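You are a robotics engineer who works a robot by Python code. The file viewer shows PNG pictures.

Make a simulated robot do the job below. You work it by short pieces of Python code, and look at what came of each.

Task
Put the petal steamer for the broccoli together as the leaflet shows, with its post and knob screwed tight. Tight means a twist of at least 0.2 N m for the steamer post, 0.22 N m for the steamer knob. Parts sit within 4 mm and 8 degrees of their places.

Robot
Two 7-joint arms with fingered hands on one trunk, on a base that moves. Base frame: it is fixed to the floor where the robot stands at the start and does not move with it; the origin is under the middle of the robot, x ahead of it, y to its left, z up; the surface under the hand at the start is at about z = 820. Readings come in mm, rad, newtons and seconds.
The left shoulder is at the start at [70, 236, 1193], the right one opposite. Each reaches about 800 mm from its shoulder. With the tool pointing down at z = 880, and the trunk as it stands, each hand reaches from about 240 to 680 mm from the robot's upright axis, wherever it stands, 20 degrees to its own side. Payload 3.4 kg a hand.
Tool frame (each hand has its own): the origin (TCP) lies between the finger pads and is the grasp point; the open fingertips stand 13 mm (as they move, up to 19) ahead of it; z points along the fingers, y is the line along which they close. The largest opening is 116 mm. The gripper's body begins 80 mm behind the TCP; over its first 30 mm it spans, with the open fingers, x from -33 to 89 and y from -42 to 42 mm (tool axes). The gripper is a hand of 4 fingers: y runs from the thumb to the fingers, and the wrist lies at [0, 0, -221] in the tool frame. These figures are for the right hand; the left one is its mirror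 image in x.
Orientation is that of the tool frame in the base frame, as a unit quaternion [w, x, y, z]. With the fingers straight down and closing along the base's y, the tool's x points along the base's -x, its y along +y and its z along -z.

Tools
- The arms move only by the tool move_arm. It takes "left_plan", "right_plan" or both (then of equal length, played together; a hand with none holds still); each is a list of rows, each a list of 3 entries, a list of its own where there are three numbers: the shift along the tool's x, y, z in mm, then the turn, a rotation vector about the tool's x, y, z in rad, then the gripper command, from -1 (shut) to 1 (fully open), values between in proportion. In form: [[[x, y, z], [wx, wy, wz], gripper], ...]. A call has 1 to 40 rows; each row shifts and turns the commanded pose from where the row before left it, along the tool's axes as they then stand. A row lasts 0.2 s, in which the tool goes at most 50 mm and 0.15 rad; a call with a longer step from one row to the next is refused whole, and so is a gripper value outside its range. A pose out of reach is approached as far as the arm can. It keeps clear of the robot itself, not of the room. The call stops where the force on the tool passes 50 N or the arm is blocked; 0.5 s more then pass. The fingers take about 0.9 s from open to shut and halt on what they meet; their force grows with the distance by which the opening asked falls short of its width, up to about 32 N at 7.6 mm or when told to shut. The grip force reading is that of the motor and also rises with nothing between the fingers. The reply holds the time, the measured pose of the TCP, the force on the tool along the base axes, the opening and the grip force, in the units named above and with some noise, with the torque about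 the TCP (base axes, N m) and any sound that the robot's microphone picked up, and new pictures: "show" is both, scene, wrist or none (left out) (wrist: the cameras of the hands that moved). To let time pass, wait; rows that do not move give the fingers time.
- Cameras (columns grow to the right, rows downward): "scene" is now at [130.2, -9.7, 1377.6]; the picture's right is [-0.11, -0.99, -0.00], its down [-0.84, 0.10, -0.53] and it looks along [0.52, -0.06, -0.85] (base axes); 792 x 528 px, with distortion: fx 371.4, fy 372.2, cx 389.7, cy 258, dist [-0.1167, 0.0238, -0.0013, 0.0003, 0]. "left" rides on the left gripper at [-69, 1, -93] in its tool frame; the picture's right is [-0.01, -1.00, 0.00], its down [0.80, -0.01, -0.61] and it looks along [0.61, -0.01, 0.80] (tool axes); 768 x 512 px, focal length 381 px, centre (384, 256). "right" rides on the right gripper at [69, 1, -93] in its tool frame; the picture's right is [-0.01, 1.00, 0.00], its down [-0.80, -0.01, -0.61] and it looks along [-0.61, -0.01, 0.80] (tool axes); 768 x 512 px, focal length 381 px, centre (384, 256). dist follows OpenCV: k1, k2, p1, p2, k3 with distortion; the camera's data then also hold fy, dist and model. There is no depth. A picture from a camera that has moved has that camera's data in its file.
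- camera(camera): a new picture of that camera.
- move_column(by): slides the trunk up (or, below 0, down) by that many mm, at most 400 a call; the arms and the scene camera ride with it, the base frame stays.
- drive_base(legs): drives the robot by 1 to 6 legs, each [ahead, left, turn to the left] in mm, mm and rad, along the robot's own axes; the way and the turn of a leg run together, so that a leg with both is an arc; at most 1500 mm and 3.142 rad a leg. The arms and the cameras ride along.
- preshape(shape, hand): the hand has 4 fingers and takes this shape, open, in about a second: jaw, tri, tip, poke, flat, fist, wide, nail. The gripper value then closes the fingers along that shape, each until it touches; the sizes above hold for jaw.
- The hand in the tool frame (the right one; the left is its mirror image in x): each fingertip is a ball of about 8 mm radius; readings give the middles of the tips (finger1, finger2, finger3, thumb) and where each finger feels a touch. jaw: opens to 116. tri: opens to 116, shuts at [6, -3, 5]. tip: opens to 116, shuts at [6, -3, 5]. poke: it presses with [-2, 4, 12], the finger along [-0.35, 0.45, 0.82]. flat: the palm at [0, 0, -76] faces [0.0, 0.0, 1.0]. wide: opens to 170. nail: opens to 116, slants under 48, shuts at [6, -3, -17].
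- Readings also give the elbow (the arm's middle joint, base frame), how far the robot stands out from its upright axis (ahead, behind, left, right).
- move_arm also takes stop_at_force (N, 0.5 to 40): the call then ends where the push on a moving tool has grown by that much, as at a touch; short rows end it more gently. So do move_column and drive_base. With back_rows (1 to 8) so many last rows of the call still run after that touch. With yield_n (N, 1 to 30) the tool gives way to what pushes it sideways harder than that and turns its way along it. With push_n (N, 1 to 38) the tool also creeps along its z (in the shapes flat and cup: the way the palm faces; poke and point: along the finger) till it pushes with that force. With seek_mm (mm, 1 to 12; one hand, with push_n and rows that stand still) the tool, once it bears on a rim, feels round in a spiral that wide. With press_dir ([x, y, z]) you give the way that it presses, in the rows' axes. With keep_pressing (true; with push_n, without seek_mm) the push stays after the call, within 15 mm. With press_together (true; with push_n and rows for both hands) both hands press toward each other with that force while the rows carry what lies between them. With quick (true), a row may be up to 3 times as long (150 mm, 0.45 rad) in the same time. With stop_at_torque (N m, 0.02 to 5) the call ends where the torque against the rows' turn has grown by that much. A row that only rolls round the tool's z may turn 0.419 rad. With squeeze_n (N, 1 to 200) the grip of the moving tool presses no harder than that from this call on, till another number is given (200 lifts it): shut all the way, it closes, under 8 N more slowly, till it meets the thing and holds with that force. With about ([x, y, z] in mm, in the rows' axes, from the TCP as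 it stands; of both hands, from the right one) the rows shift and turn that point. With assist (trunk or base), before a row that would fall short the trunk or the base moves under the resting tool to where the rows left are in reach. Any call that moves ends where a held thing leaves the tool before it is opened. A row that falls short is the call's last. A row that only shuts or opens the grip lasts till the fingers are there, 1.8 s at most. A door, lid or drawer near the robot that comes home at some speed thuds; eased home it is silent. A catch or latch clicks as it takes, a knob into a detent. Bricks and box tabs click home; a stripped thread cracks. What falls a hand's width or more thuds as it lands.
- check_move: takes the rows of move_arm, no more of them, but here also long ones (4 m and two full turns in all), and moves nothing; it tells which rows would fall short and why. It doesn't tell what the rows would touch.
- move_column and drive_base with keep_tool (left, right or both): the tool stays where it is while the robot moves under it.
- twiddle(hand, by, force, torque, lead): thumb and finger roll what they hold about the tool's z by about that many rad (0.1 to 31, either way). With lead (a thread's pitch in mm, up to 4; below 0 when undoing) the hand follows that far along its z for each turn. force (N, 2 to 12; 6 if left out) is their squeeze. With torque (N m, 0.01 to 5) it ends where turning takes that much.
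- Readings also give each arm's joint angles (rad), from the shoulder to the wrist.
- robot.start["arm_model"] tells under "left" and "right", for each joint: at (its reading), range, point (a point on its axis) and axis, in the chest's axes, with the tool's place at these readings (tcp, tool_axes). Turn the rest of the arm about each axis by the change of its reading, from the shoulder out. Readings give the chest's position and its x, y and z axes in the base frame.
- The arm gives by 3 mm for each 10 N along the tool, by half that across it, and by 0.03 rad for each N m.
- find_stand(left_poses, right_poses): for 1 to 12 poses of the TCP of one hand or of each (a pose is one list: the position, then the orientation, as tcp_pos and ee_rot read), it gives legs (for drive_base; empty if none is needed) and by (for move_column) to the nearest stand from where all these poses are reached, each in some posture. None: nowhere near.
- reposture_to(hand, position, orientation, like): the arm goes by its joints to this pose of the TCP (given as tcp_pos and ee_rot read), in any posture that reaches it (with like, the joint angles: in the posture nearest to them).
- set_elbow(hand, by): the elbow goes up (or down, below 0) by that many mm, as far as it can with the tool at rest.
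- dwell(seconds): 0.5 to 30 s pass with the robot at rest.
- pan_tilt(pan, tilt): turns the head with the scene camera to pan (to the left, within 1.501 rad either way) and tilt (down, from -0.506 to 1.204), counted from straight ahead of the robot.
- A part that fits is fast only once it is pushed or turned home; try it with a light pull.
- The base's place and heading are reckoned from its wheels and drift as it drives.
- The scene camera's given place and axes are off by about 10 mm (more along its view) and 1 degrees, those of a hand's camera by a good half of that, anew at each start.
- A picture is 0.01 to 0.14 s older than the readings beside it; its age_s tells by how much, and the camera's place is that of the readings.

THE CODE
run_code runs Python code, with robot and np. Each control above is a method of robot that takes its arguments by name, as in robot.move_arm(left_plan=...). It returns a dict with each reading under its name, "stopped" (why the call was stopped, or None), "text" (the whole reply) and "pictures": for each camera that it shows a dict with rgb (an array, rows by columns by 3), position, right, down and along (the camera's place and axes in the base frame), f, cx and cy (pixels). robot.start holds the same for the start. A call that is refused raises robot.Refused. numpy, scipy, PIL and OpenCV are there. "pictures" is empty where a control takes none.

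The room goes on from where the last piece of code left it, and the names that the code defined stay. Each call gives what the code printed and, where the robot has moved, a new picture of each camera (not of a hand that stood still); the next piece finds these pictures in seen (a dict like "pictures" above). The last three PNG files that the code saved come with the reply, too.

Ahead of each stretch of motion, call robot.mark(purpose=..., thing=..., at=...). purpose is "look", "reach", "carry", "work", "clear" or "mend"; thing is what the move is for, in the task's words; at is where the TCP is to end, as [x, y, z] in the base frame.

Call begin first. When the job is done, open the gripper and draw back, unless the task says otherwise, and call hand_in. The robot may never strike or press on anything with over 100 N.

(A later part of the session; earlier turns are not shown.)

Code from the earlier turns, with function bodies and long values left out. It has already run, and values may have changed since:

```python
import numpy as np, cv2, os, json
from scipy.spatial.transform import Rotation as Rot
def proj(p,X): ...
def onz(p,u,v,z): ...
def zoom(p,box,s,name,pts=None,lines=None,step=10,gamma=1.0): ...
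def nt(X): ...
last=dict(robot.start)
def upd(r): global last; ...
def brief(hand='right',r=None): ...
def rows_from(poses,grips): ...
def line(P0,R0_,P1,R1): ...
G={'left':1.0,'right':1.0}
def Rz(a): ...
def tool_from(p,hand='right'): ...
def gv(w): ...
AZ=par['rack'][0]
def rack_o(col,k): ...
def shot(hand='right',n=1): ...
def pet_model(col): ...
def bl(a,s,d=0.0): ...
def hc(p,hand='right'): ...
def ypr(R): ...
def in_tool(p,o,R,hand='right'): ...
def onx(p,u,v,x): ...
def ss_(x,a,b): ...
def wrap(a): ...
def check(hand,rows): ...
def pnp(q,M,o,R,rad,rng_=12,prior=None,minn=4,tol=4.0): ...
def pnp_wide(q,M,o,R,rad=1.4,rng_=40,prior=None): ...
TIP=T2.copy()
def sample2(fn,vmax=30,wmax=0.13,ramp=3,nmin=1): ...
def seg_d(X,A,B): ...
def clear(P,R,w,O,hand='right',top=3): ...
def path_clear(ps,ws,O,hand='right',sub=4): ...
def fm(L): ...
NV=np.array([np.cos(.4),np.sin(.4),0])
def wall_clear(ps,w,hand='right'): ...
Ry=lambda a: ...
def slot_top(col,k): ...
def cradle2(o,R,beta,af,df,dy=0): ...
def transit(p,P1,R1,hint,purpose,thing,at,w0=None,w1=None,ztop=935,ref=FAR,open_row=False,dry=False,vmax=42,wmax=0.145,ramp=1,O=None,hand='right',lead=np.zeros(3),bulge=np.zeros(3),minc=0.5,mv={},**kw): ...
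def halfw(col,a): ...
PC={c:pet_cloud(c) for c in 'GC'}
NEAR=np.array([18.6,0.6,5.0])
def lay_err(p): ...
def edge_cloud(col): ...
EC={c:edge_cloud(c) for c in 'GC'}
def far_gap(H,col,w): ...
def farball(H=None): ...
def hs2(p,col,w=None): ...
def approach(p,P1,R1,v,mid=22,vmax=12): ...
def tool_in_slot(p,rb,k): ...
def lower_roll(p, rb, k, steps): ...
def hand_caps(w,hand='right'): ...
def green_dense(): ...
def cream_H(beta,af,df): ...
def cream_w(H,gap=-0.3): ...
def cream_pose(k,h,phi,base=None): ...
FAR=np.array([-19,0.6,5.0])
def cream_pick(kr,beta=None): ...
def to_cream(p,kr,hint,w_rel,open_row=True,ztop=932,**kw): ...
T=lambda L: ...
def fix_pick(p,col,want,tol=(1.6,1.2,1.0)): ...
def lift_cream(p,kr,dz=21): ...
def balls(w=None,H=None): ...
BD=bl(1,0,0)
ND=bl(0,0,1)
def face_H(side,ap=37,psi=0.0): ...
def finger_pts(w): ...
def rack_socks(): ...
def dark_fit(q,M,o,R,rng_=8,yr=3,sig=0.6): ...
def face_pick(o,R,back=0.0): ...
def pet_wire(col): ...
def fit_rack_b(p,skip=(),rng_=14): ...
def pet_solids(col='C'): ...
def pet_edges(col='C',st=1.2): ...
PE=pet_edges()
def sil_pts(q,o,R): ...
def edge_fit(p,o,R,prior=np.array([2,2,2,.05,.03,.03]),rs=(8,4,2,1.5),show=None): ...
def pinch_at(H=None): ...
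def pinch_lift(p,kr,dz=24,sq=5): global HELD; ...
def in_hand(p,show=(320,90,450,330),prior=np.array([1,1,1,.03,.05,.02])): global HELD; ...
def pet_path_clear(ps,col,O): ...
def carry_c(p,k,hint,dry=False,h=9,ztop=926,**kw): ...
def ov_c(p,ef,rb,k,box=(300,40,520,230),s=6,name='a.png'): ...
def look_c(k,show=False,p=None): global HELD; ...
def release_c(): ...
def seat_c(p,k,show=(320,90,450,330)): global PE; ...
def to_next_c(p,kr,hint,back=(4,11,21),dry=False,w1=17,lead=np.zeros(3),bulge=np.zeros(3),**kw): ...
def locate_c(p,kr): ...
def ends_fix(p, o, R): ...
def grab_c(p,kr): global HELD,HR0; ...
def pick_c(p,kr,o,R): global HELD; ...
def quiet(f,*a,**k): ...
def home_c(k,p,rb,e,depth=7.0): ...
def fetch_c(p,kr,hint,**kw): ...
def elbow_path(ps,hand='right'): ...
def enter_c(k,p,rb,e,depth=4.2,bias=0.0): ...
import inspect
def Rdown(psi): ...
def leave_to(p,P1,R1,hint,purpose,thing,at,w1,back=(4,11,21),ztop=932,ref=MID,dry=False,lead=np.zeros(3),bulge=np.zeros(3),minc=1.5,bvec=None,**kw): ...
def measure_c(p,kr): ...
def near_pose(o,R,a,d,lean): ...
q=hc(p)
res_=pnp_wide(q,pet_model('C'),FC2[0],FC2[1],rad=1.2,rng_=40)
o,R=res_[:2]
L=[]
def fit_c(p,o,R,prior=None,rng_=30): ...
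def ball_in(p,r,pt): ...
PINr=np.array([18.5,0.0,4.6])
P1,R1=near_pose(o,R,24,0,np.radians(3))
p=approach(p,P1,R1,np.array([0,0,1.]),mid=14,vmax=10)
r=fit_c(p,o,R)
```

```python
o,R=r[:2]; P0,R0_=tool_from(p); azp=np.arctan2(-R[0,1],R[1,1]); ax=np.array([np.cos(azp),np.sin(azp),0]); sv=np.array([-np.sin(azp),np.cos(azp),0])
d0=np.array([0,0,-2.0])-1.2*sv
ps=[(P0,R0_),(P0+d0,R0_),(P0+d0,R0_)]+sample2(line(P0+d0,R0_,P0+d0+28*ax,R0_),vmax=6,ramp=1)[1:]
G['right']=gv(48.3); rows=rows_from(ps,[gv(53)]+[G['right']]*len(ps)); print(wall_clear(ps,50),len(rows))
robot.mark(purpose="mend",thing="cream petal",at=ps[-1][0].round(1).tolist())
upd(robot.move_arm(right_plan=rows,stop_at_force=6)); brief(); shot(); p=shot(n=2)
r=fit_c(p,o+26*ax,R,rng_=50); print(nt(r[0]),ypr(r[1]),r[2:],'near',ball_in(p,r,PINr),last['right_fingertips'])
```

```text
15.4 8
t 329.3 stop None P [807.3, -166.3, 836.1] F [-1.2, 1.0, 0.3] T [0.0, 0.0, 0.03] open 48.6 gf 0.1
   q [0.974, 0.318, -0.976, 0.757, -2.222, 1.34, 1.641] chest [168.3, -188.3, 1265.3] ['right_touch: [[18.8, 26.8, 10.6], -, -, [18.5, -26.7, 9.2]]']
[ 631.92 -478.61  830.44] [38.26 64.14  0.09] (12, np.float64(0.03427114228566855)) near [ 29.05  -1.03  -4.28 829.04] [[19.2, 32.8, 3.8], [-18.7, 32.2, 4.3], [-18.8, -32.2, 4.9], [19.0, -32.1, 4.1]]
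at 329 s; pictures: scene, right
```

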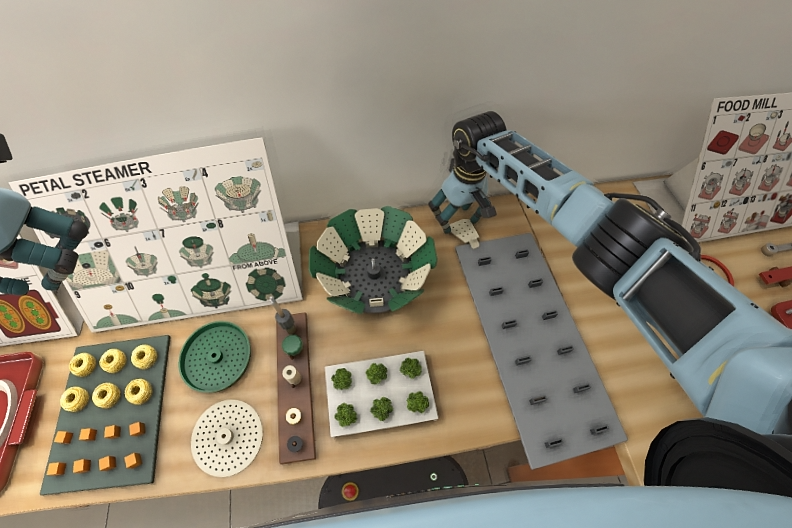

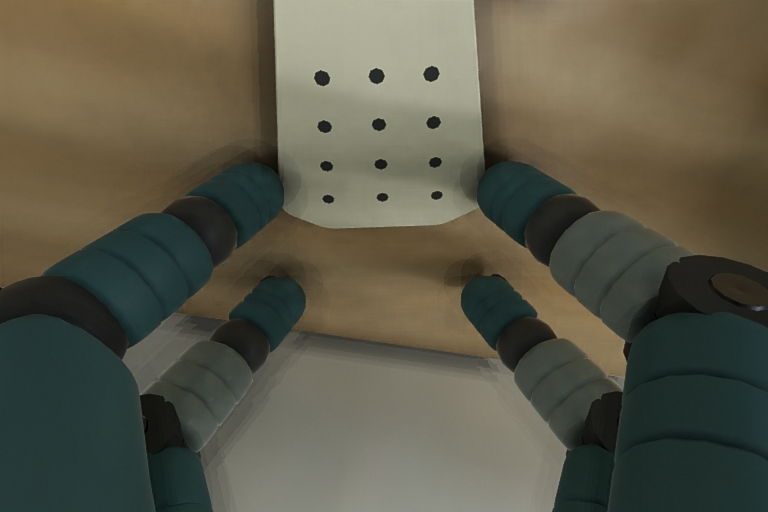

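```python
o,R=r[:2]; P0,R0_=tool_from(p); P1,R1=near_pose(o,R,0,1.3,np.radians(3)); print(P1+R1@PINr)
ps=sample2(line(P0,R0_,P1,R1),vmax=9,ramp=1); rows=rows_from(ps,[G['right']]*len(ps))
robot.mark(purpose="mend",thing="cream petal",at=P1.round(1).tolist())
upd(robot.move_arm(right_plan=rows,stop_at_force=5)); brief(); shot(); p=shot(n=2)
r=fit_c(p,o,R,rng_=30); print(nt(r[0]),ypr(r[1]),r[2:],'near',ball_in(p,r,PINr),last['right_fingertips'])
print(ball_in(p,r,np.array([18.8,32,4.2])),ball_in(p,r,np.array([18.5,-32,4.2])))
```

```text
[ 768.22 -194.91  829.17]
t 331.3 stop None P [782.9, -181.8, 835.8] F [-0.3, 0.2, 0.0] T [0.01, 0.03, -0.01] open 48.4 gf 0.1
   q [0.878, 0.456, -0.977, 1.031, -2.222, 1.389, 1.724] chest [168.3, -188.4, 1265.3] ['right_touch: [[18.1, 25.8, 8.3], -, -, [17.8, -26.3, 7.9]]']
Traceback (most recent call last):
  File "code218", line 5, in <module>
    r=fit_c(p,o,R,rng_=30); print(nt(r[0]),ypr(r[1]),r[2:],'near',ball_in(p,r,PINr),last['right_fingertips'])
                                     ~^^^
TypeError: 'NoneType' object is not subscriptable
at 331 s; pictures: scene, right
```

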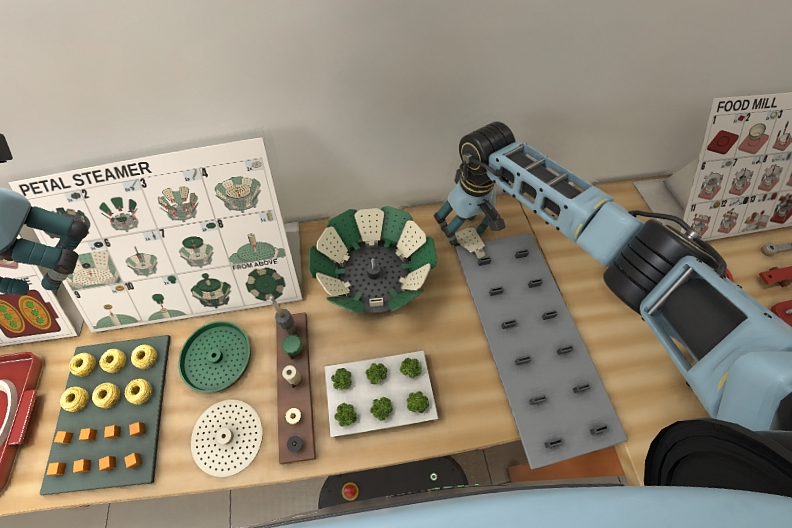

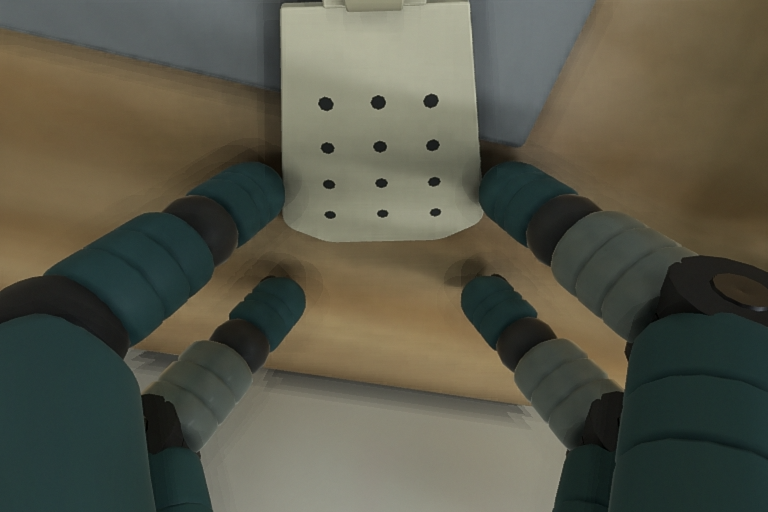

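```python
r=fit_c(p,o-24*ax,R,rng_=30); print(nt(r[0]),ypr(r[1]),r[2:],'near',ball_in(p,r,PINr))
o,R=r[:2]; P0,R0_=tool_from(p); dist=632.5-nt(o)[0]; dist=dist/(ax@NV)+5.0; print(dist)
ps=sample2(line(P0,R0_,P0+dist*ax,R0_),vmax=7,ramp=1); rows=rows_from(ps,[G['right']]*len(ps)); G['right']=gv(55); rows+=[[[0,0,0],[0,0,0],gv(48.3)],[[0,0,0],[0,0,0],G['right']]]
print(wall_clear(ps,50)); robot.mark(purpose="mend",thing="cream petal",at=ps[-1][0].round(1).tolist())
upd(robot.move_arm(right_plan=rows,stop_at_force=6)); brief(); shot(); p=shot(n=2)
r=fit_c(p,o+(dist-5)*ax,R,rng_=40); print(nt(r[0]),ypr(r[1]),r[2:],'near',ball_in(p,r,PINr))
```

```text
[ 606.69 -484.66  831.  ] [39.21 64.32  0.  ] (12, np.float64(0.03231988117048981)) near [ 24.1   -0.96  -3.04 829.26]
31.605414393402043
15.0
t 333.5 stop None P [808.5, -162.5, 837.1] F [0.3, 0.3, 1.0] T [-0.01, 0.0, 0.0] open 55.0 gf 0.0
   q [0.984, 0.304, -0.986, 0.733, -2.218, 1.333, 1.614] chest [168.4, -188.3, 1265.3] []
[ 638.   -478.42  831.63] [39.3  64.19  0.36] (12, np.float64(0.0343109118166583)) near [ 25.15  -0.74  -2.92 829.61]
at 334 s; pictures: scene, right
```

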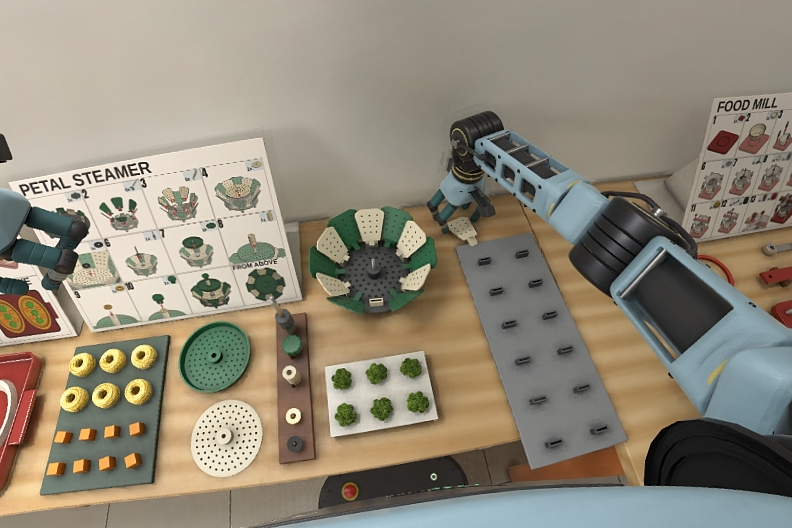

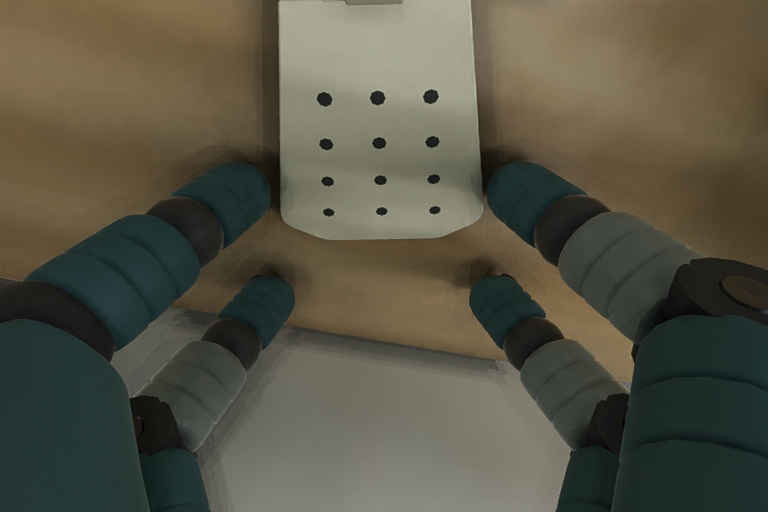

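```python
o,R=r[:2]; P0,R0_=tool_from(p); P1,R1=near_pose(o,R,1,1.3,np.radians(3)); print(P1+R1@PINr)
ps=sample2(line(P0,R0_,P1,R1),vmax=9,ramp=1); G['right']=gv(47); rows=rows_from(ps,[gv(55)]*(len(ps)-2)+[G['right']])
robot.mark(purpose="mend",thing="cream petal",at=P1.round(1).tolist())
upd(robot.move_arm(right_plan=rows,stop_at_force=5)); brief(); shot(); p=shot(n=2)
r=fit_c(p,o,R,rng_=30); print(nt(r[0]),ypr(r[1]),r[2:],'near',ball_in(p,r,PINr),last['right_fingertips'])
print(ball_in(p,r,np.array([18.8,28,4.2])),ball_in(p,r,np.array([18.5,-28,4.2])))
```

```text
[ 774.5  -191.74  830.16]
t 335.2 stop None P [786.7, -178.4, 836.2] F [-0.2, -0.5, 0.6] T [0.03, 0.0, -0.01] open 47.8 gf 0.1
   q [0.906, 0.422, -0.986, 0.969, -2.215, 1.384, 1.695] chest [168.4, -188.3, 1265.3] []
[ 638.2  -477.31  832.37] [39.15 64.21  0.27] (12, np.float64(0.029709047667772878)) near [  0.24   0.47   1.21 831.14] [[18.7, 30.6, 4.0], [-18.9, 31.5, 4.1], [-19.7, -30.7, 6.2], [18.2, -32.0, 5.3]]
[ -0.08  28.48   0.94 831.53] [  0.07 -27.52   0.78 831.54]
at 335 s; pictures: scene, right
```

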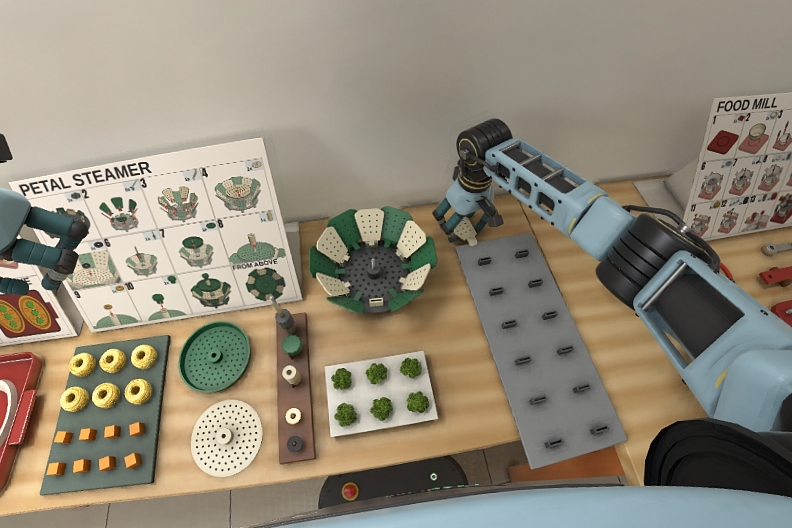

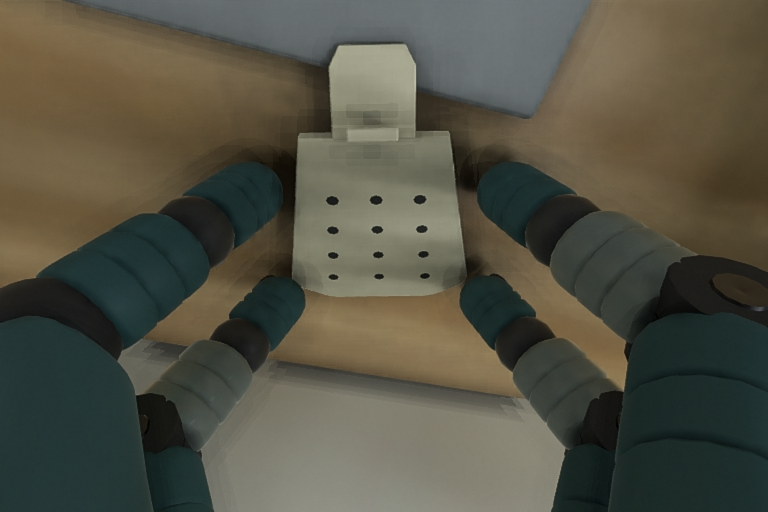

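```python
o,R=r[:2]; P0,R0_=tool_from(p); X0=P0+R0_@PINr
Rs=Rot.from_rotvec(R[:,1]*np.radians(-5.5)).as_matrix()@R0_; Ps=X0+[0,0,-0.2]-Rs@PINr; print('far z',(Ps+Rs@np.array([-19,0,5]))[2])
Hn=(Rs.T@(o-Ps),Rs.T@R)
SOFF=np.array([2.3,-2,0.0])
def lay_c(k,pitch,asup=18,gap=0.0):
    R_=Rz(AZ)@Ry(pitch); E=slot_top('C',k)+SOFF+Rz(AZ)@np.array([-3.9,0,gap]); return E-R_@bl(asup,0,2.4),R_
oL,RL=lay_c(5,np.radians(47.0),18.5,1.0); RtL=RL@Hn[1].T; PL=oL-RtL@Hn[0]; XL=PL+RtL@PINr; Xs=Ps+Rs@PINr
dy=wrap(AZ-np.arctan2(-R[0,1],R[1,1])); rv=Rot.from_matrix((Rz(-dy)@RtL)@Rs.T).as_rotvec()
def fn(s):
    h=ss_(s,0.12,0.9); u=np.sin(np.clip(s/0.3,0,1)*np.pi/2); v=1-np.sin(np.clip((1-s)/0.3,0,1)*np.pi/2)
    X=Xs+(XL-Xs)*h; zt=853.5; X[2]=Xs[2]+(zt-Xs[2])*u+(XL[2]-zt)*v
    Rt=Rz(dy*ss_(s,0.15,0.75))@Rot.from_rotvec(rv*ss_(s,0.58,0.97)).as_matrix()@Rs; return X-Rt@PINr,Rt
ps=sample2(fn,vmax=22,wmax=0.1,ramp=1); SK=rack_socks()+SOFF
for P,Rt in ps:
    Y=P+Rt@Hn[0]+PC['C']@(Rt@Hn[1]).T; tip=P+Rt@Hn[0]+Rt@Hn[1]@TIP
    print(nt(P+Rt@PINr),'tip',nt(tip),'sock',np.linalg.norm(Y[:,None]-SK[None,-42*2:],axis=2).min().round(1),fm(clear(P,Rt,39,{'s':SK}))[0][0])
rowsT=rows_from(ps,[gv(33)]*len(ps)); rows0=rows_from([(P0,R0_),(Ps,Rs)],[G['right']]); print(check('right',rows0+rowsT))
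```

```text
far z 835.9298371760245
[ 638.07 -476.85  830.94] tip [ 605.68 -486.62  827.46] sock 51.4 60.0
[ 638.07 -476.85  840.76] tip [ 605.68 -486.62  837.28] sock 52.7 64.4
[ 626.96 -479.11  853.42] tip [ 594.27 -487.84  849.94] sock 46.8 55.7
[ 607.73 -483.02  853.5 ] tip [ 574.53 -489.49  850.02] sock 29.6 38.6
[ 588.58 -486.91  853.5 ] tip [ 555.02 -491.23  850.02] sock 17.0 19.6
[ 569.53 -490.79  853.5 ] tip [ 535.81 -493.25  849.73] sock 13.1 7.8
[ 554.06 -493.93  853.44] tip [ 520.69 -495.42  847.01] sock 11.2 10.3
[ 545.37 -495.7   852.06] tip [ 512.7  -497.11  842.68] sock 10.8 15.0
[ 540.91 -496.6   848.54] tip [ 509.21 -497.99  836.28] sock 9.0 17.3
[ 540.84 -496.62  842.42] tip [ 509.58 -497.99  829.08] sock 3.6 16.2
every row is in reach
right fingertips at the last pose, as now bent (base frame): [[678.0, -218.0, 842.0], [710.0, -204.0, 859.0], [736.0, -260.0, 858.0], [705.0, -276.0, 842.0]]
at 335 s; pictures: scene
```

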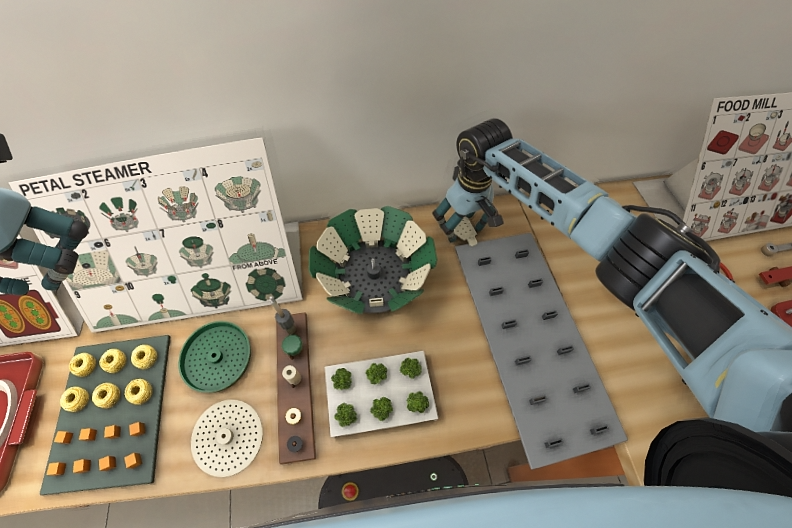

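```python
robot.mark(purpose="mend",thing="cream petal",at=ps[-1][0].round(1).tolist()); G['right']=gv(33)
upd(robot.move_arm(right_plan=rows0+[[[0,0,0],[0,0,0],G['right']]]*2,squeeze_n=1.5)); brief()
def touches(hand='right'):
    for l in last['text'].split('\n'):
        if l.startswith(hand+'_touch'): return eval(l.split(':',1)[1].replace(' -,',' None,').replace('[-,','[None,').replace(' -]',' None]'))
    return [None]*4
tc=touches()
if tc[0] is not None and tc[3] is not None and abs(tc[0][2]-4.6)<3 and abs(tc[3][2]-4.6)<3:
    upd(robot.move_arm(right_plan=rowsT)); brief()
p=shot(n=1); P,Rt=tool_from(p); r=pnp(hc(p),pet_model('C'),P+Rt@Hn[0],Rt@Hn[1],1.2,rng_=30,minn=6,tol=5.0); print(r and (nt(r[0]),ypr(r[1]),r[2:],'near',ball_in(p,r,PINr)),nt(oL))
```

```text
t 336.6 stop None P [786.4, -180.2, 837.4] F [-0.1, 0.3, -0.1] T [0.04, 0.01, -0.03] open 36.0 gf 1.4
   q [0.84, 0.511, -0.974, 1.134, -2.241, 1.316, 1.758] chest [168.2, -188.7, 1265.3] ['right_touch: [[16.6, 19.8, 5.0], -, -, [17.6, -20.2, 4.8]]']
t 338.8 stop None P [704.5, -239.6, 855.1] F [-0.8, -0.2, 0.9] T [0.02, -0.01, -0.01] open 35.5 gf 1.6
   q [0.417, 0.974, -0.899, 1.934, -2.56, 1.124, 2.419] chest [168.4, -190.9, 1264.9] ['right_touch: [[17.1, 19.4, 6.0], -, -, [16.9, -20.1, 5.1]]']
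(array([ 539.34, -495.65,  837.91]), array([24.7 , 48.89,  0.21]), (9, np.float64(0.08186198406909141)), 'near', array([  0.72,  -1.02,  -6.13, 844.08])) [ 540.44 -497.1   843.78]
at 339 s; pictures: scene, right
```

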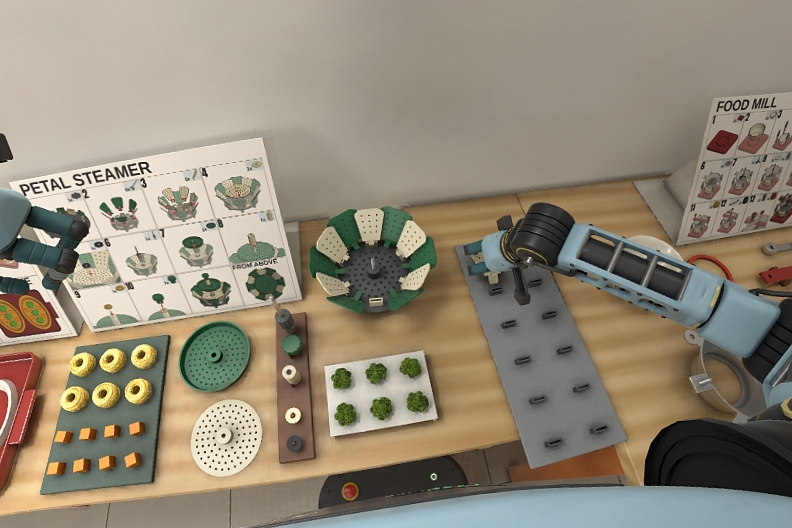

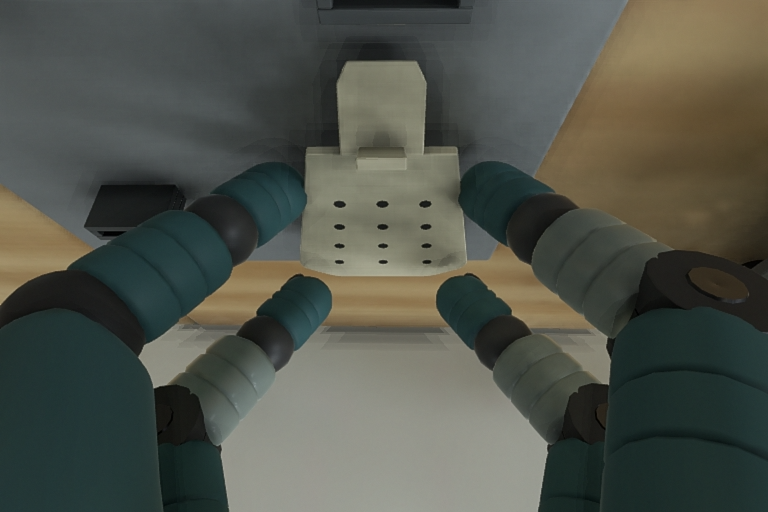

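```python
best=None
for dp in (6,10,3):
    Rd=Rot.from_rotvec((Rt@Hn[1])[:,1]*np.radians(dp)).as_matrix(); c=P+Rt@PINr
    rr=pnp(hc(p),pet_model('C'),c+Rd@(P+Rt@Hn[0]-c),Rd@Rt@Hn[1],1.2,rng_=8,minn=6,tol=5.0)
    if rr and rr[2]==12: best=rr;break
r=best; print(r and (nt(r[0]),ypr(r[1]),r[2:],'near',ball_in(p,r,PINr)))
if r:
    E=slot_top('C',5)+SOFF+Rz(AZ)@np.array([-3.9,0,0]); x=r[1].T@(E-r[0]); print('edge a,s,d',x@BD,x[1],x@ND,'tip',nt(r[0]+r[1]@TIP))
```

```text
(array([ 541.32, -495.52,  844.94]), array([24.69, 52.49,  0.24]), (12, np.float64(0.03305817984968361)), 'near', array([ -1.71,  -1.11,   0.85, 844.08]))
edge a,s,d 17.701463487932138 -1.541717698794966 2.768181364038942 tip [ 509.2  -496.38  833.26]
at 339 s; pictures: none, as the robot has not moved
```

```python
P0,R0_=tool_from(p); oS,RS=lay_c(5,np.radians(45.8),17.7,0.0); oS=oS+1.5*RS[:,1]
CBETA=np.radians(17); P1,R1=cradle2(oS,RS,CBETA,7.0,3.0)
Pa=P0+[0,0,-2.2]; rv=Rot.from_matrix(R0_.T@R1).as_rotvec(); A=Pa+R0_@FAR; B=P1+R1@FAR
def fn(s):
    Rt=R0_@Rot.from_rotvec(rv*s).as_matrix(); return A+(B-A)*s-Rt@FAR,Rt
ps=[(P0,R0_),(Pa,R0_),(Pa,R0_),(Pa,R0_),(Pa,R0_)]+sample2(fn,vmax=25,wmax=0.14,ramp=1)[1:]
ws=[33,33,56,56]+[56]*(len(ps)-6)+[52]; O={'pet':oS+PC['C']@RS.T,'sock':SK}
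print(fm(path_clear(ps[4:],ws[4:],O)),wall_clear(ps,56),[round(min((P+R@NEAR)[2],(P+R@FAR)[2])) for P,R in ps]); rows=rows_from(ps,[gv(w) for w in ws]); t=check('right',rows); print(t)
if 'fall short' not in t:
    robot.mark(purpose="mend",thing="cream petal",at=P1.round(1).tolist()); G['right']=gv(52)
    upd(robot.move_arm(right_plan=rows)); brief(); shot(); p=shot(n=3)
    r=pnp(hc(p),pet_model('C'),oS,RS,1.2,rng_=18,minn=6,tol=5.0); print(r and (nt(r[0]),ypr(r[1]),r[2:],'far',ball_in(p,r,FAR)),nt(oS))
```

```text
[(2.6, 'pet', 'f2.tip', 7.0), (15.3, 'sock', 'f3.tip', 7.0)] 41.3 [844, 841, 841, 841, 841, 843, 845, 847, 849, 847, 844, 842, 840]
every row is in reach
right fingertips at the last pose, as now bent (base frame): [[658.0, -231.0, 856.0], [690.0, -220.0, 839.0], [710.0, -264.0, 838.0], [681.0, -281.0, 856.0]]
t 342.6 stop None P [685.9, -248.1, 851.7] F [-0.5, 0.1, -0.3] T [0.02, 0.0, 0.0] open 51.5 gf 0.0
   q [0.888, 0.457, -0.99, 0.956, -2.021, 1.869, 1.922] chest [168.9, -190.4, 1264.9] []
(array([ 541.97, -497.08,  843.96]), array([24.64, 44.55, -0.2 ]), (12, np.float64(0.01888652961001704)), 'far', array([  6.29,   0.8 ,   6.25, 838.7 ])) [ 541.18 -495.58  842.49]
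at 343 s; pictures: scene, right
```

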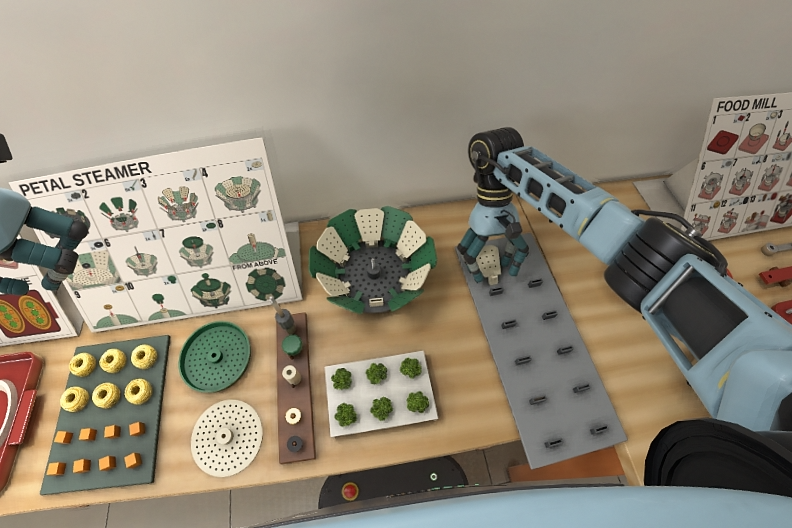

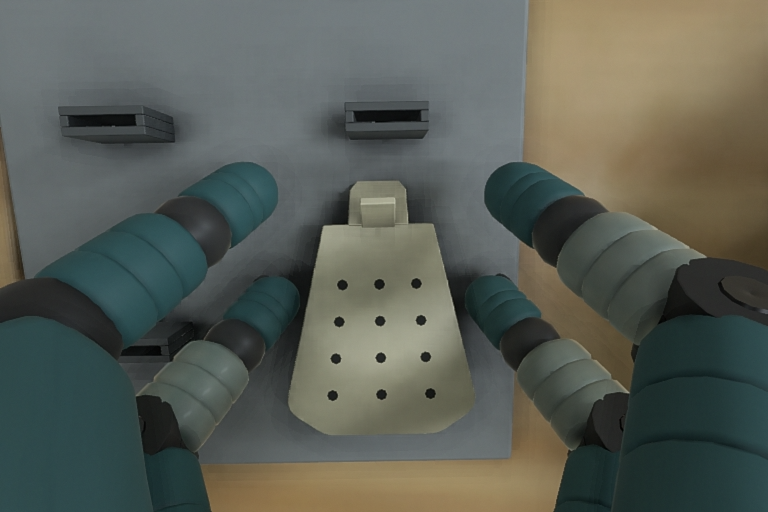

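```python
for k in (3,4):
    Pk,Rk=face_pick(rack_o('C',k)+SOFF,Rz(AZ)); print(k,wall_clear([(Pk-19*Rk[:,2],Rk),(Pk,Rk)],17))
o,R=r[:2]; P0,R0_=tool_from(p); fb=ball_in(p,r,FAR); d=R@bl(7.0-fb[0],-fb[1],7.8-fb[2]); print(d)
robot.mark(purpose="mend",thing="cream petal",at=(P0+d).round(1).tolist())
upd(robot.move_arm(right_plan=[[(R0_.T@d).tolist(),[0,0,0],G['right']]])); brief(); shot(); p=shot(n=3)
r=pnp(hc(p),pet_model('C'),o,R,1.2,rng_=12,minn=6,tol=5.0); print(nt(r[0]),ypr(r[1]),r[2:],'far',ball_in(p,r,FAR),last['right_fingertips'])
HELD=in_tool(p,*r[:2]); print([ (g,cream_w(HELD,g)) for g in (0,-0.3,-0.5)],far_gap(HELD,'C',41))
```

```text
3 83.6
4 15.7
[ 1.18 -0.34 -1.43]
t 343.3 stop None P [687.1, -248.3, 850.9] F [-0.1, 0.5, 0.3] T [0.01, -0.02, 0.02] open 51.8 gf 0.1
   q [0.892, 0.45, -0.993, 0.939, -2.023, 1.866, 1.911] chest [169.1, -188.9, 1264.4] []
[ 542.7  -497.53  842.44] [24.62 44.42 -0.18] (12, np.float64(0.028720504083648124)) far [  7.06   0.12   7.58 836.  ] [[19.3, 34.5, 5.7], [-18.9, 33.8, 4.0], [-18.1, -33.7, 5.0], [18.9, -33.2, 5.1]]
[(0, 41.15808650447218), (-0.3, 40.441840295887026), (-0.5, 39.993507042593805)] [-0.06 10.35  8.15]
at 343 s; pictures: scene
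```

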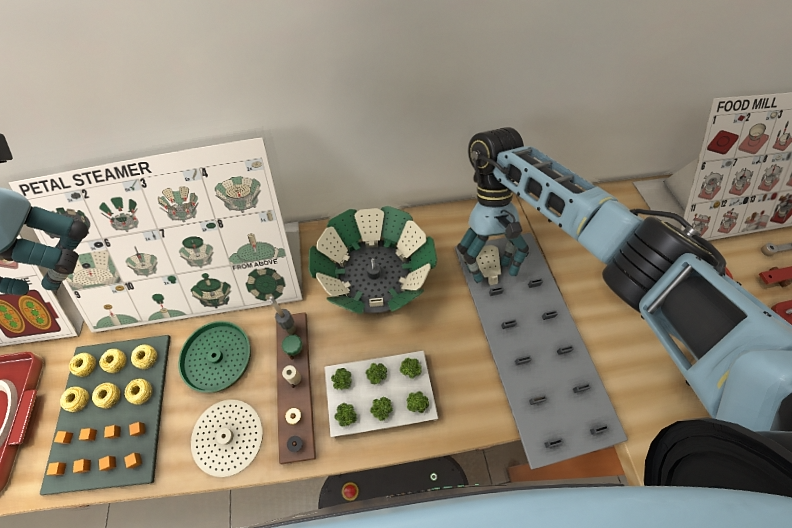

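```python
o,R=r[:2]; G['right']=gv(40.5); robot.mark(purpose="mend",thing="cream petal",at=last['right_tcp_pos'])
upd(robot.move_arm(right_plan=[[[0,0,0],[0,0,0],G['right']]]*2,squeeze_n=5)); brief(); p=shot(n=2)
r=pnp(hc(p),pet_model('C'),o,R,1.2,rng_=14,minn=6,tol=5.0); print(nt(r[0]),ypr(r[1]),r[2:],'far',ball_in(p,r,FAR),last['right_fingertips']); HELD=in_tool(p,*r[:2]); print(far_gap(HELD,'C',40.5))
```

```text
t 344.5 stop None P [686.9, -248.8, 850.5] F [0.8, 0.0, -0.2] T [0.0, 0.01, -0.03] open 39.4 gf 0.0
   q [0.89, 0.452, -0.991, 0.942, -2.023, 1.864, 1.913] chest [169.1, -189.0, 1264.4] []
[ 545.27 -499.25  845.35] [21.94 47.96 -9.51] (12, np.float64(0.09753850210892241)) far [  4.58   2.16   9.86 835.72] [[19.0, 26.8, 5.1], [-19.6, 28.2, 4.2], [-18.7, -27.8, 5.3], [19.8, -28.0, 4.5]]
[1.25 8.85 7.25]
at 345 s; pictures: scene, right
```

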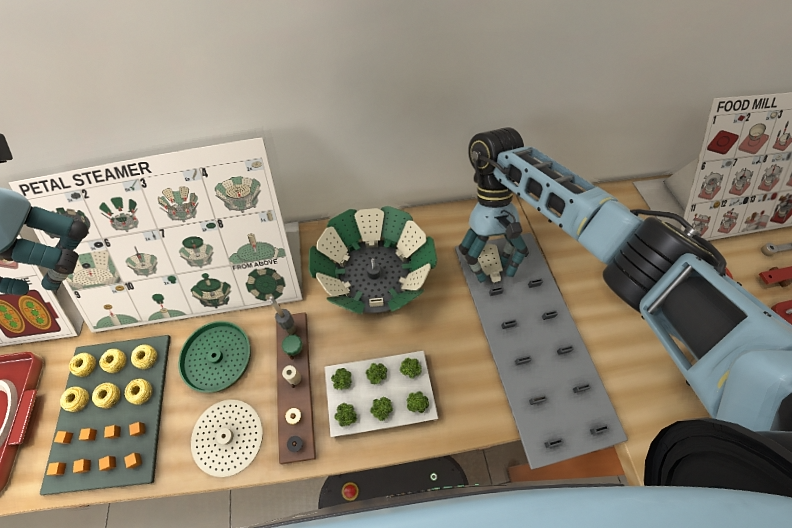

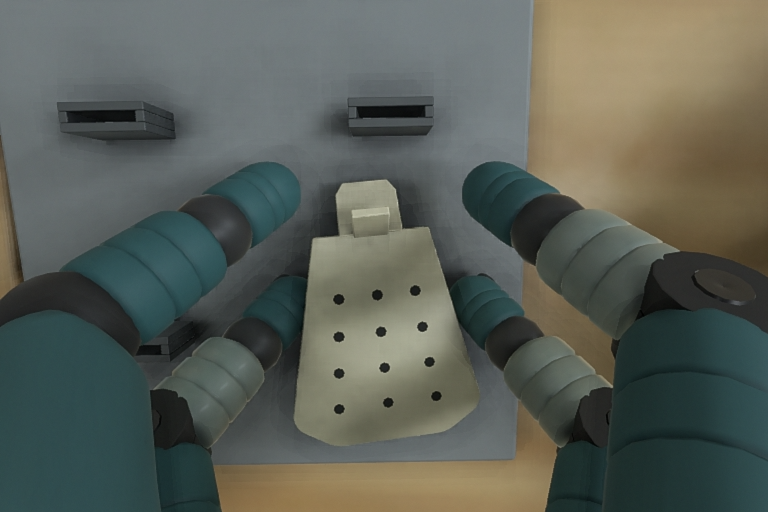

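```python
p=shot(n=3); r=pnp(hc(p),pet_model('C'),r[0],r[1],1.2,rng_=8,minn=6,tol=4.0); HELD=in_tool(p,*r[:2]); print(nt(r[0]),ypr(r[1]),r[2:])
def side_gaps(H,w,col='C'):
    Y=H[0]+EC[col]@H[1].T
    for cn,A,B,rr in hand_caps(w):
        if cn in ('f2.tip','f3.tip','f2.mid','f3.mid'):
            d=seg_d(Y,A,B); i=d.argmin(); x=EC[col][i]; u=(Y[i]-A)@(B-A)/np.linalg.norm(B-A); print(cn,round(d[i]-rr,2),'a',round(x@BD,1),'s',round(x[1],1),'d',round(x@ND,1),'along',round(u,1))
side_gaps(HELD,40.0)
for nm,x in dict(tipL=[-9.3,7,-32.6],tipR=[-9.3,-7,-32.6],eL=bl(18,23,2.4),eR=bl(18,-23,2.4),sL=bl(16,12,2.4),sR=bl(16,-12,2.4),s2L=bl(23,12,2.4),s2R=bl(23,-12,2.4)).items(): print(nm,nt(r[0]+r[1]@np.array(x)))
print(last['right_fingertips']); rr_=robot.camera(camera='right'); 
zoom(p,(230,160,550,460),3.5,'a.png',step=20)
```

```text
[ 545.38 -499.12  845.93] [22.93 51.78 -7.8 ] (12, np.float64(0.020742363430298765))
f2.tip 0.05 a 11.1 s 22.8 d 2.4 along 4.2
f2.mid 4.66 a 19.4 s 24.6 d 0.0 along -8.8
f3.tip 1.91 a 7.4 s -21.9 d 2.4 along 7.0
f3.mid 4.99 a 13.9 s -23.4 d -0.0 along -7.1
tipL [ 513.51 -496.62  832.66]
tipR [ 515.   -510.49  833.84]
eL [ 560.88 -474.57  841.91]
eR [ 565.79 -520.14  845.77]
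sL [ 560.06 -485.69  842.8 ]
sR [ 562.63 -509.46  844.82]
s2L [ 567.02 -484.93  842.92]
s2R [ 569.59 -508.7   844.94]
[[19.0, 26.8, 5.1], [-19.6, 28.2, 4.2], [-18.7, -27.8, 5.3], [19.8, -28.0, 4.5]]
at 345 s; pictures: a.png
```

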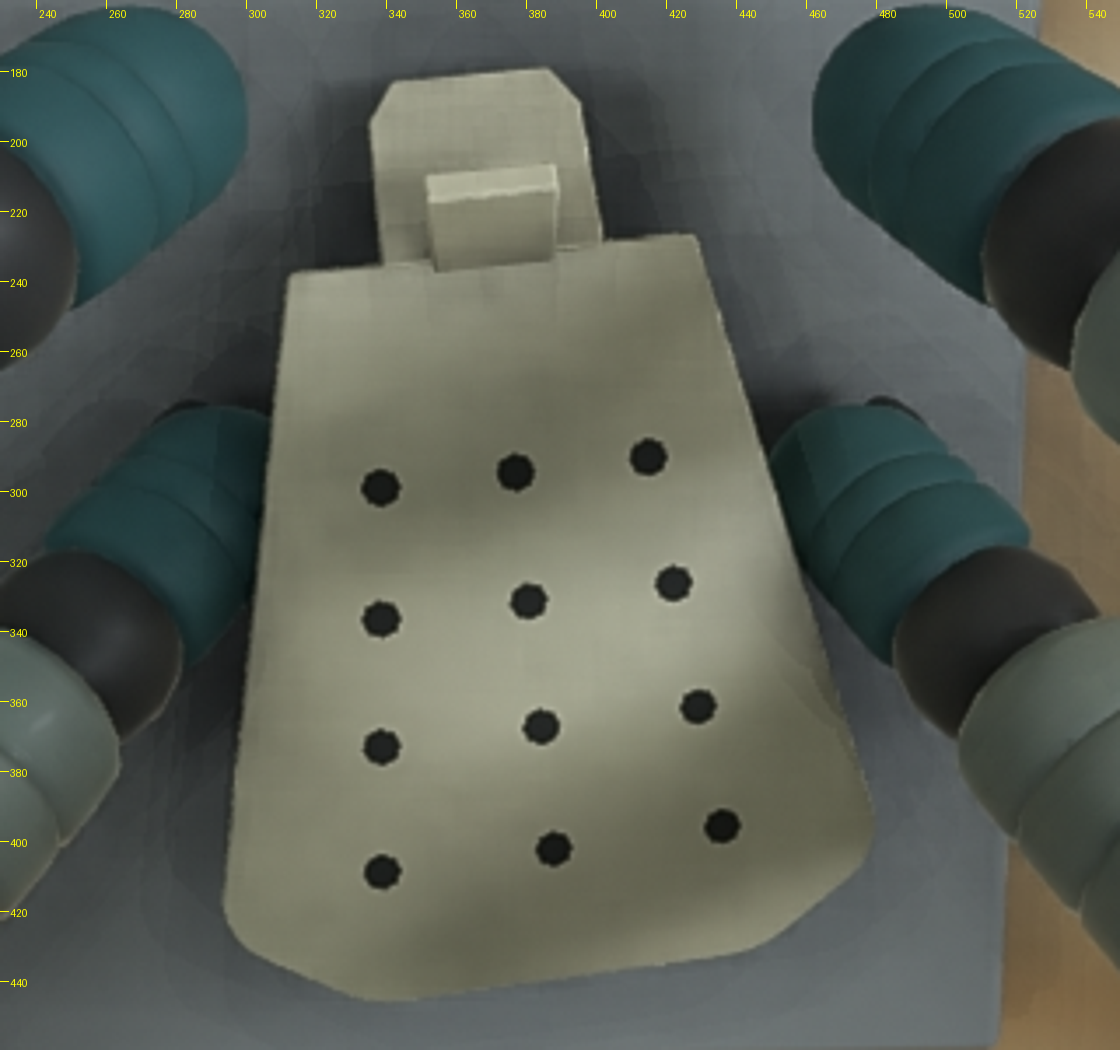

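```python
G['right']=gv(48); robot.mark(purpose="mend",thing="cream petal",at=last['right_tcp_pos'])
upd(robot.move_arm(right_plan=[[[0,0,0],[0,0,0],gv(43.5)],[[0,0,0],[0,0,0],G['right']],[[0,0,0],[0,0,0],G['right']]])); brief(); shot(); p=shot(n=3)
r=fit_c(p,o+[2,0,0],R,rng_=16); print(nt(r[0]),ypr(r[1]),r[2:],'far',ball_in(p,r,FAR),last['right_fingertips']); HELD=in_tool(p,*r[:2]); side_gaps(HELD,48)
```

```text
t 345.8 stop None P [686.9, -248.8, 850.6] F [-0.1, 0.6, 0.0] T [0.0, 0.01, 0.0] open 46.9 gf 0.0
   q [0.89, 0.452, -0.991, 0.942, -2.023, 1.864, 1.913] chest [169.1, -189.0, 1264.4] []
[ 545.22 -498.67  842.8 ] [28.1  43.99 -1.08] (12, np.float64(0.03010499580083809)) far [  4.22   0.7    7.83 835.72] [[18.8, 30.2, 4.8], [-18.5, 31.4, 3.7], [-18.7, -31.9, 5.3], [19.1, -32.3, 5.4]]
f2.tip 2.97 a 11.1 s 22.8 d 2.4 along 3.4
f2.mid 6.16 a 21.6 s 25.1 d 0.0 along -7.3
f3.tip 4.17 a 4.9 s -21.4 d 2.4 along 1.3
f3.mid 8.85 a 15.8 s -23.8 d 0.0 along -9.3
at 346 s; pictures: scene, right
```

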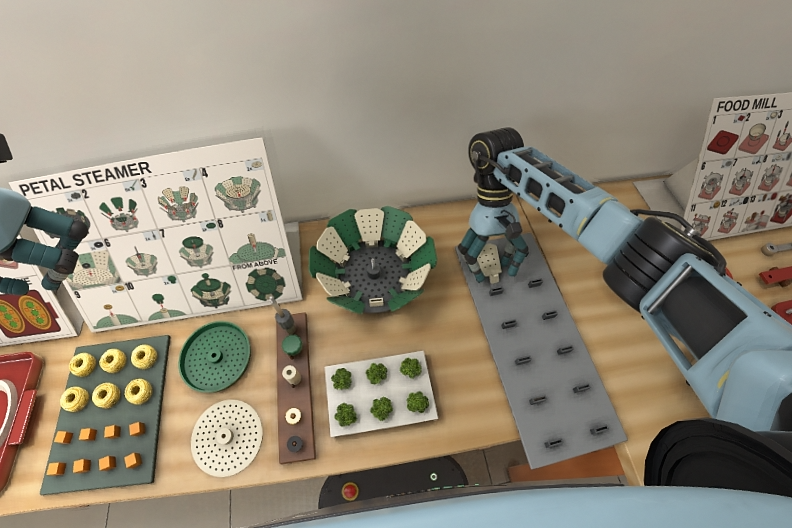

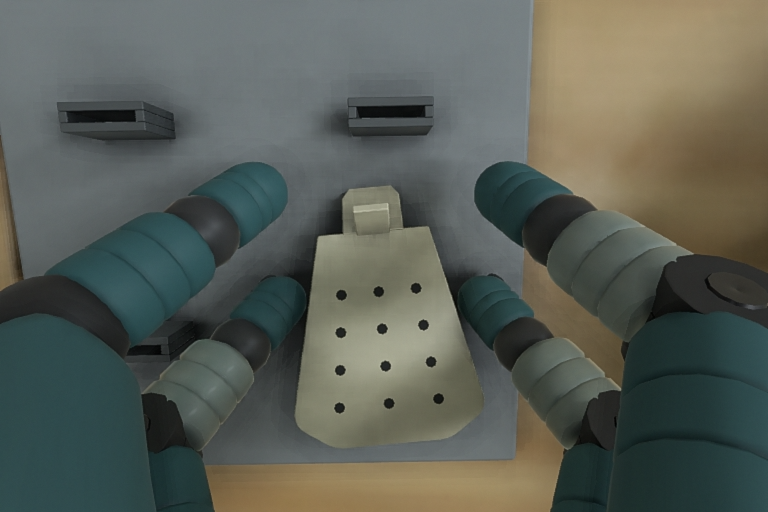

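```python
o,R=r[:2]; P0,R0_=tool_from(p); P1,R1=cradle2(o,R,np.radians(15.5),8.6,7.9)
print(nt(P1+R1@FAR),[ (P1+R1@np.array([-19,s,5]))[2] for s in (29,-29)])
robot.mark(purpose="mend",thing="cream petal",at=P1.round(1).tolist())
ps=sample2(line(P0,R0_,P1,R1),vmax=4,wmax=0.05,ramp=0); upd(robot.move_arm(right_plan=rows_from(ps,[G['right']]*len(ps)))); brief(); shot(); p=shot(n=3)
r=fit_c(p,o,R,rng_=12); print(nt(r[0]),ypr(r[1]),r[2:],'far',ball_in(p,r,FAR),last['right_fingertips']); HELD=in_tool(p,*r[:2]); side_gaps(HELD,47.3); print(cream_w(HELD,0))
```

```text
[ 554.91 -497.75  836.35] [np.float64(835.9612713404988), np.float64(836.7502027210061)]
t 346.5 stop None P [691.5, -248.4, 851.3] F [-0.1, -0.1, 0.7] T [-0.02, 0.01, 0.0] open 47.0 gf 0.1
   q [0.913, 0.433, -1.026, 0.923, -2.051, 1.868, 1.855] chest [169.1, -188.8, 1264.4] []
[ 544.43 -497.77  842.37] [28.37 44.04 -1.11] (12, np.float64(0.032120536365601214)) far [  8.21   0.1    7.78 835.97] [[18.5, 31.9, 4.4], [-18.5, 31.4, 3.7], [-18.7, -31.9, 5.3], [19.1, -32.3, 5.4]]
f2.tip 2.01 a 12.4 s 23.1 d 2.4 along 3.1
f2.mid 6.0 a 22.9 s 25.4 d -0.0 along -7.8
f3.tip 3.04 a 11.6 s -22.9 d 2.4 along 2.4
f3.mid 7.2 a 22.4 s -25.3 d 0.0 along -8.3
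41.53642776165073
at 347 s; pictures: scene, right
```

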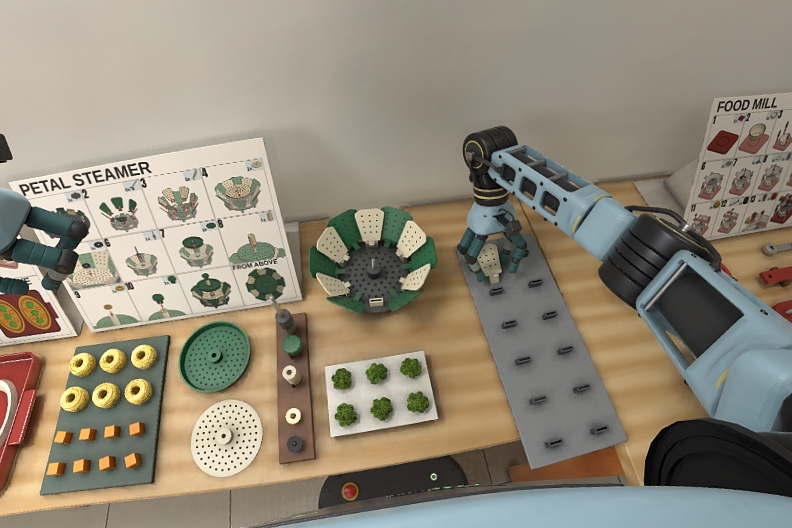

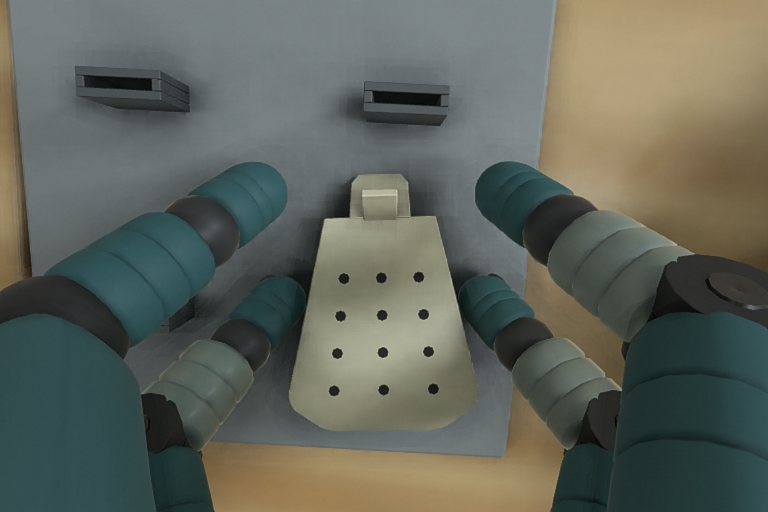

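```python
o,R=r[:2]; P0,R0_=tool_from(p); G['right']=gv(42.7); up=(R0_.T@np.array([0,0,2.0])).tolist()
robot.mark(purpose="mend",thing="cream petal",at=(P0+[0,0,4]).round(1).tolist())
upd(robot.move_arm(right_plan=[[[0,0,0],[0,0,0],G['right']]]*2+[[up,[0,0,0],G['right']]]*2)); brief(); shot(); p=shot(n=2)
r=fit_c(p,o+[0,0,3],R,rng_=14); print(nt(r[0]),ypr(r[1]),r[2:],'far',ball_in(p,r,FAR),last['right_fingertips']); HELD=in_tool(p,*r[:2]); side_gaps(HELD,42.1); print('tip',nt(r[0]+r[1]@TIP))
```

```text
t 348.0 stop None P [693.4, -247.4, 854.7] F [-0.4, -0.7, 0.3] T [0.03, 0.01, -0.01] open 42.4 gf 0.1
   q [0.92, 0.433, -1.026, 0.927, -2.049, 1.874, 1.855] chest [169.1, -189.0, 1264.4] []
Traceback (most recent call last):
  File "code230", line 4, in <module>
    r=fit_c(p,o+[0,0,3],R,rng_=14); print(nt(r[0]),ypr(r[1]),r[2:],'far',ball_in(p,r,FAR),last['right_fingertips']); HELD=in_tool(p,*r[:2]); side_gaps(HELD,42.1); print('tip',nt(r[0]+r[1]@TIP))
                                             ~^^^
TypeError: 'NoneType' object is not subscriptable
at 348 s; pictures: scene, right
```

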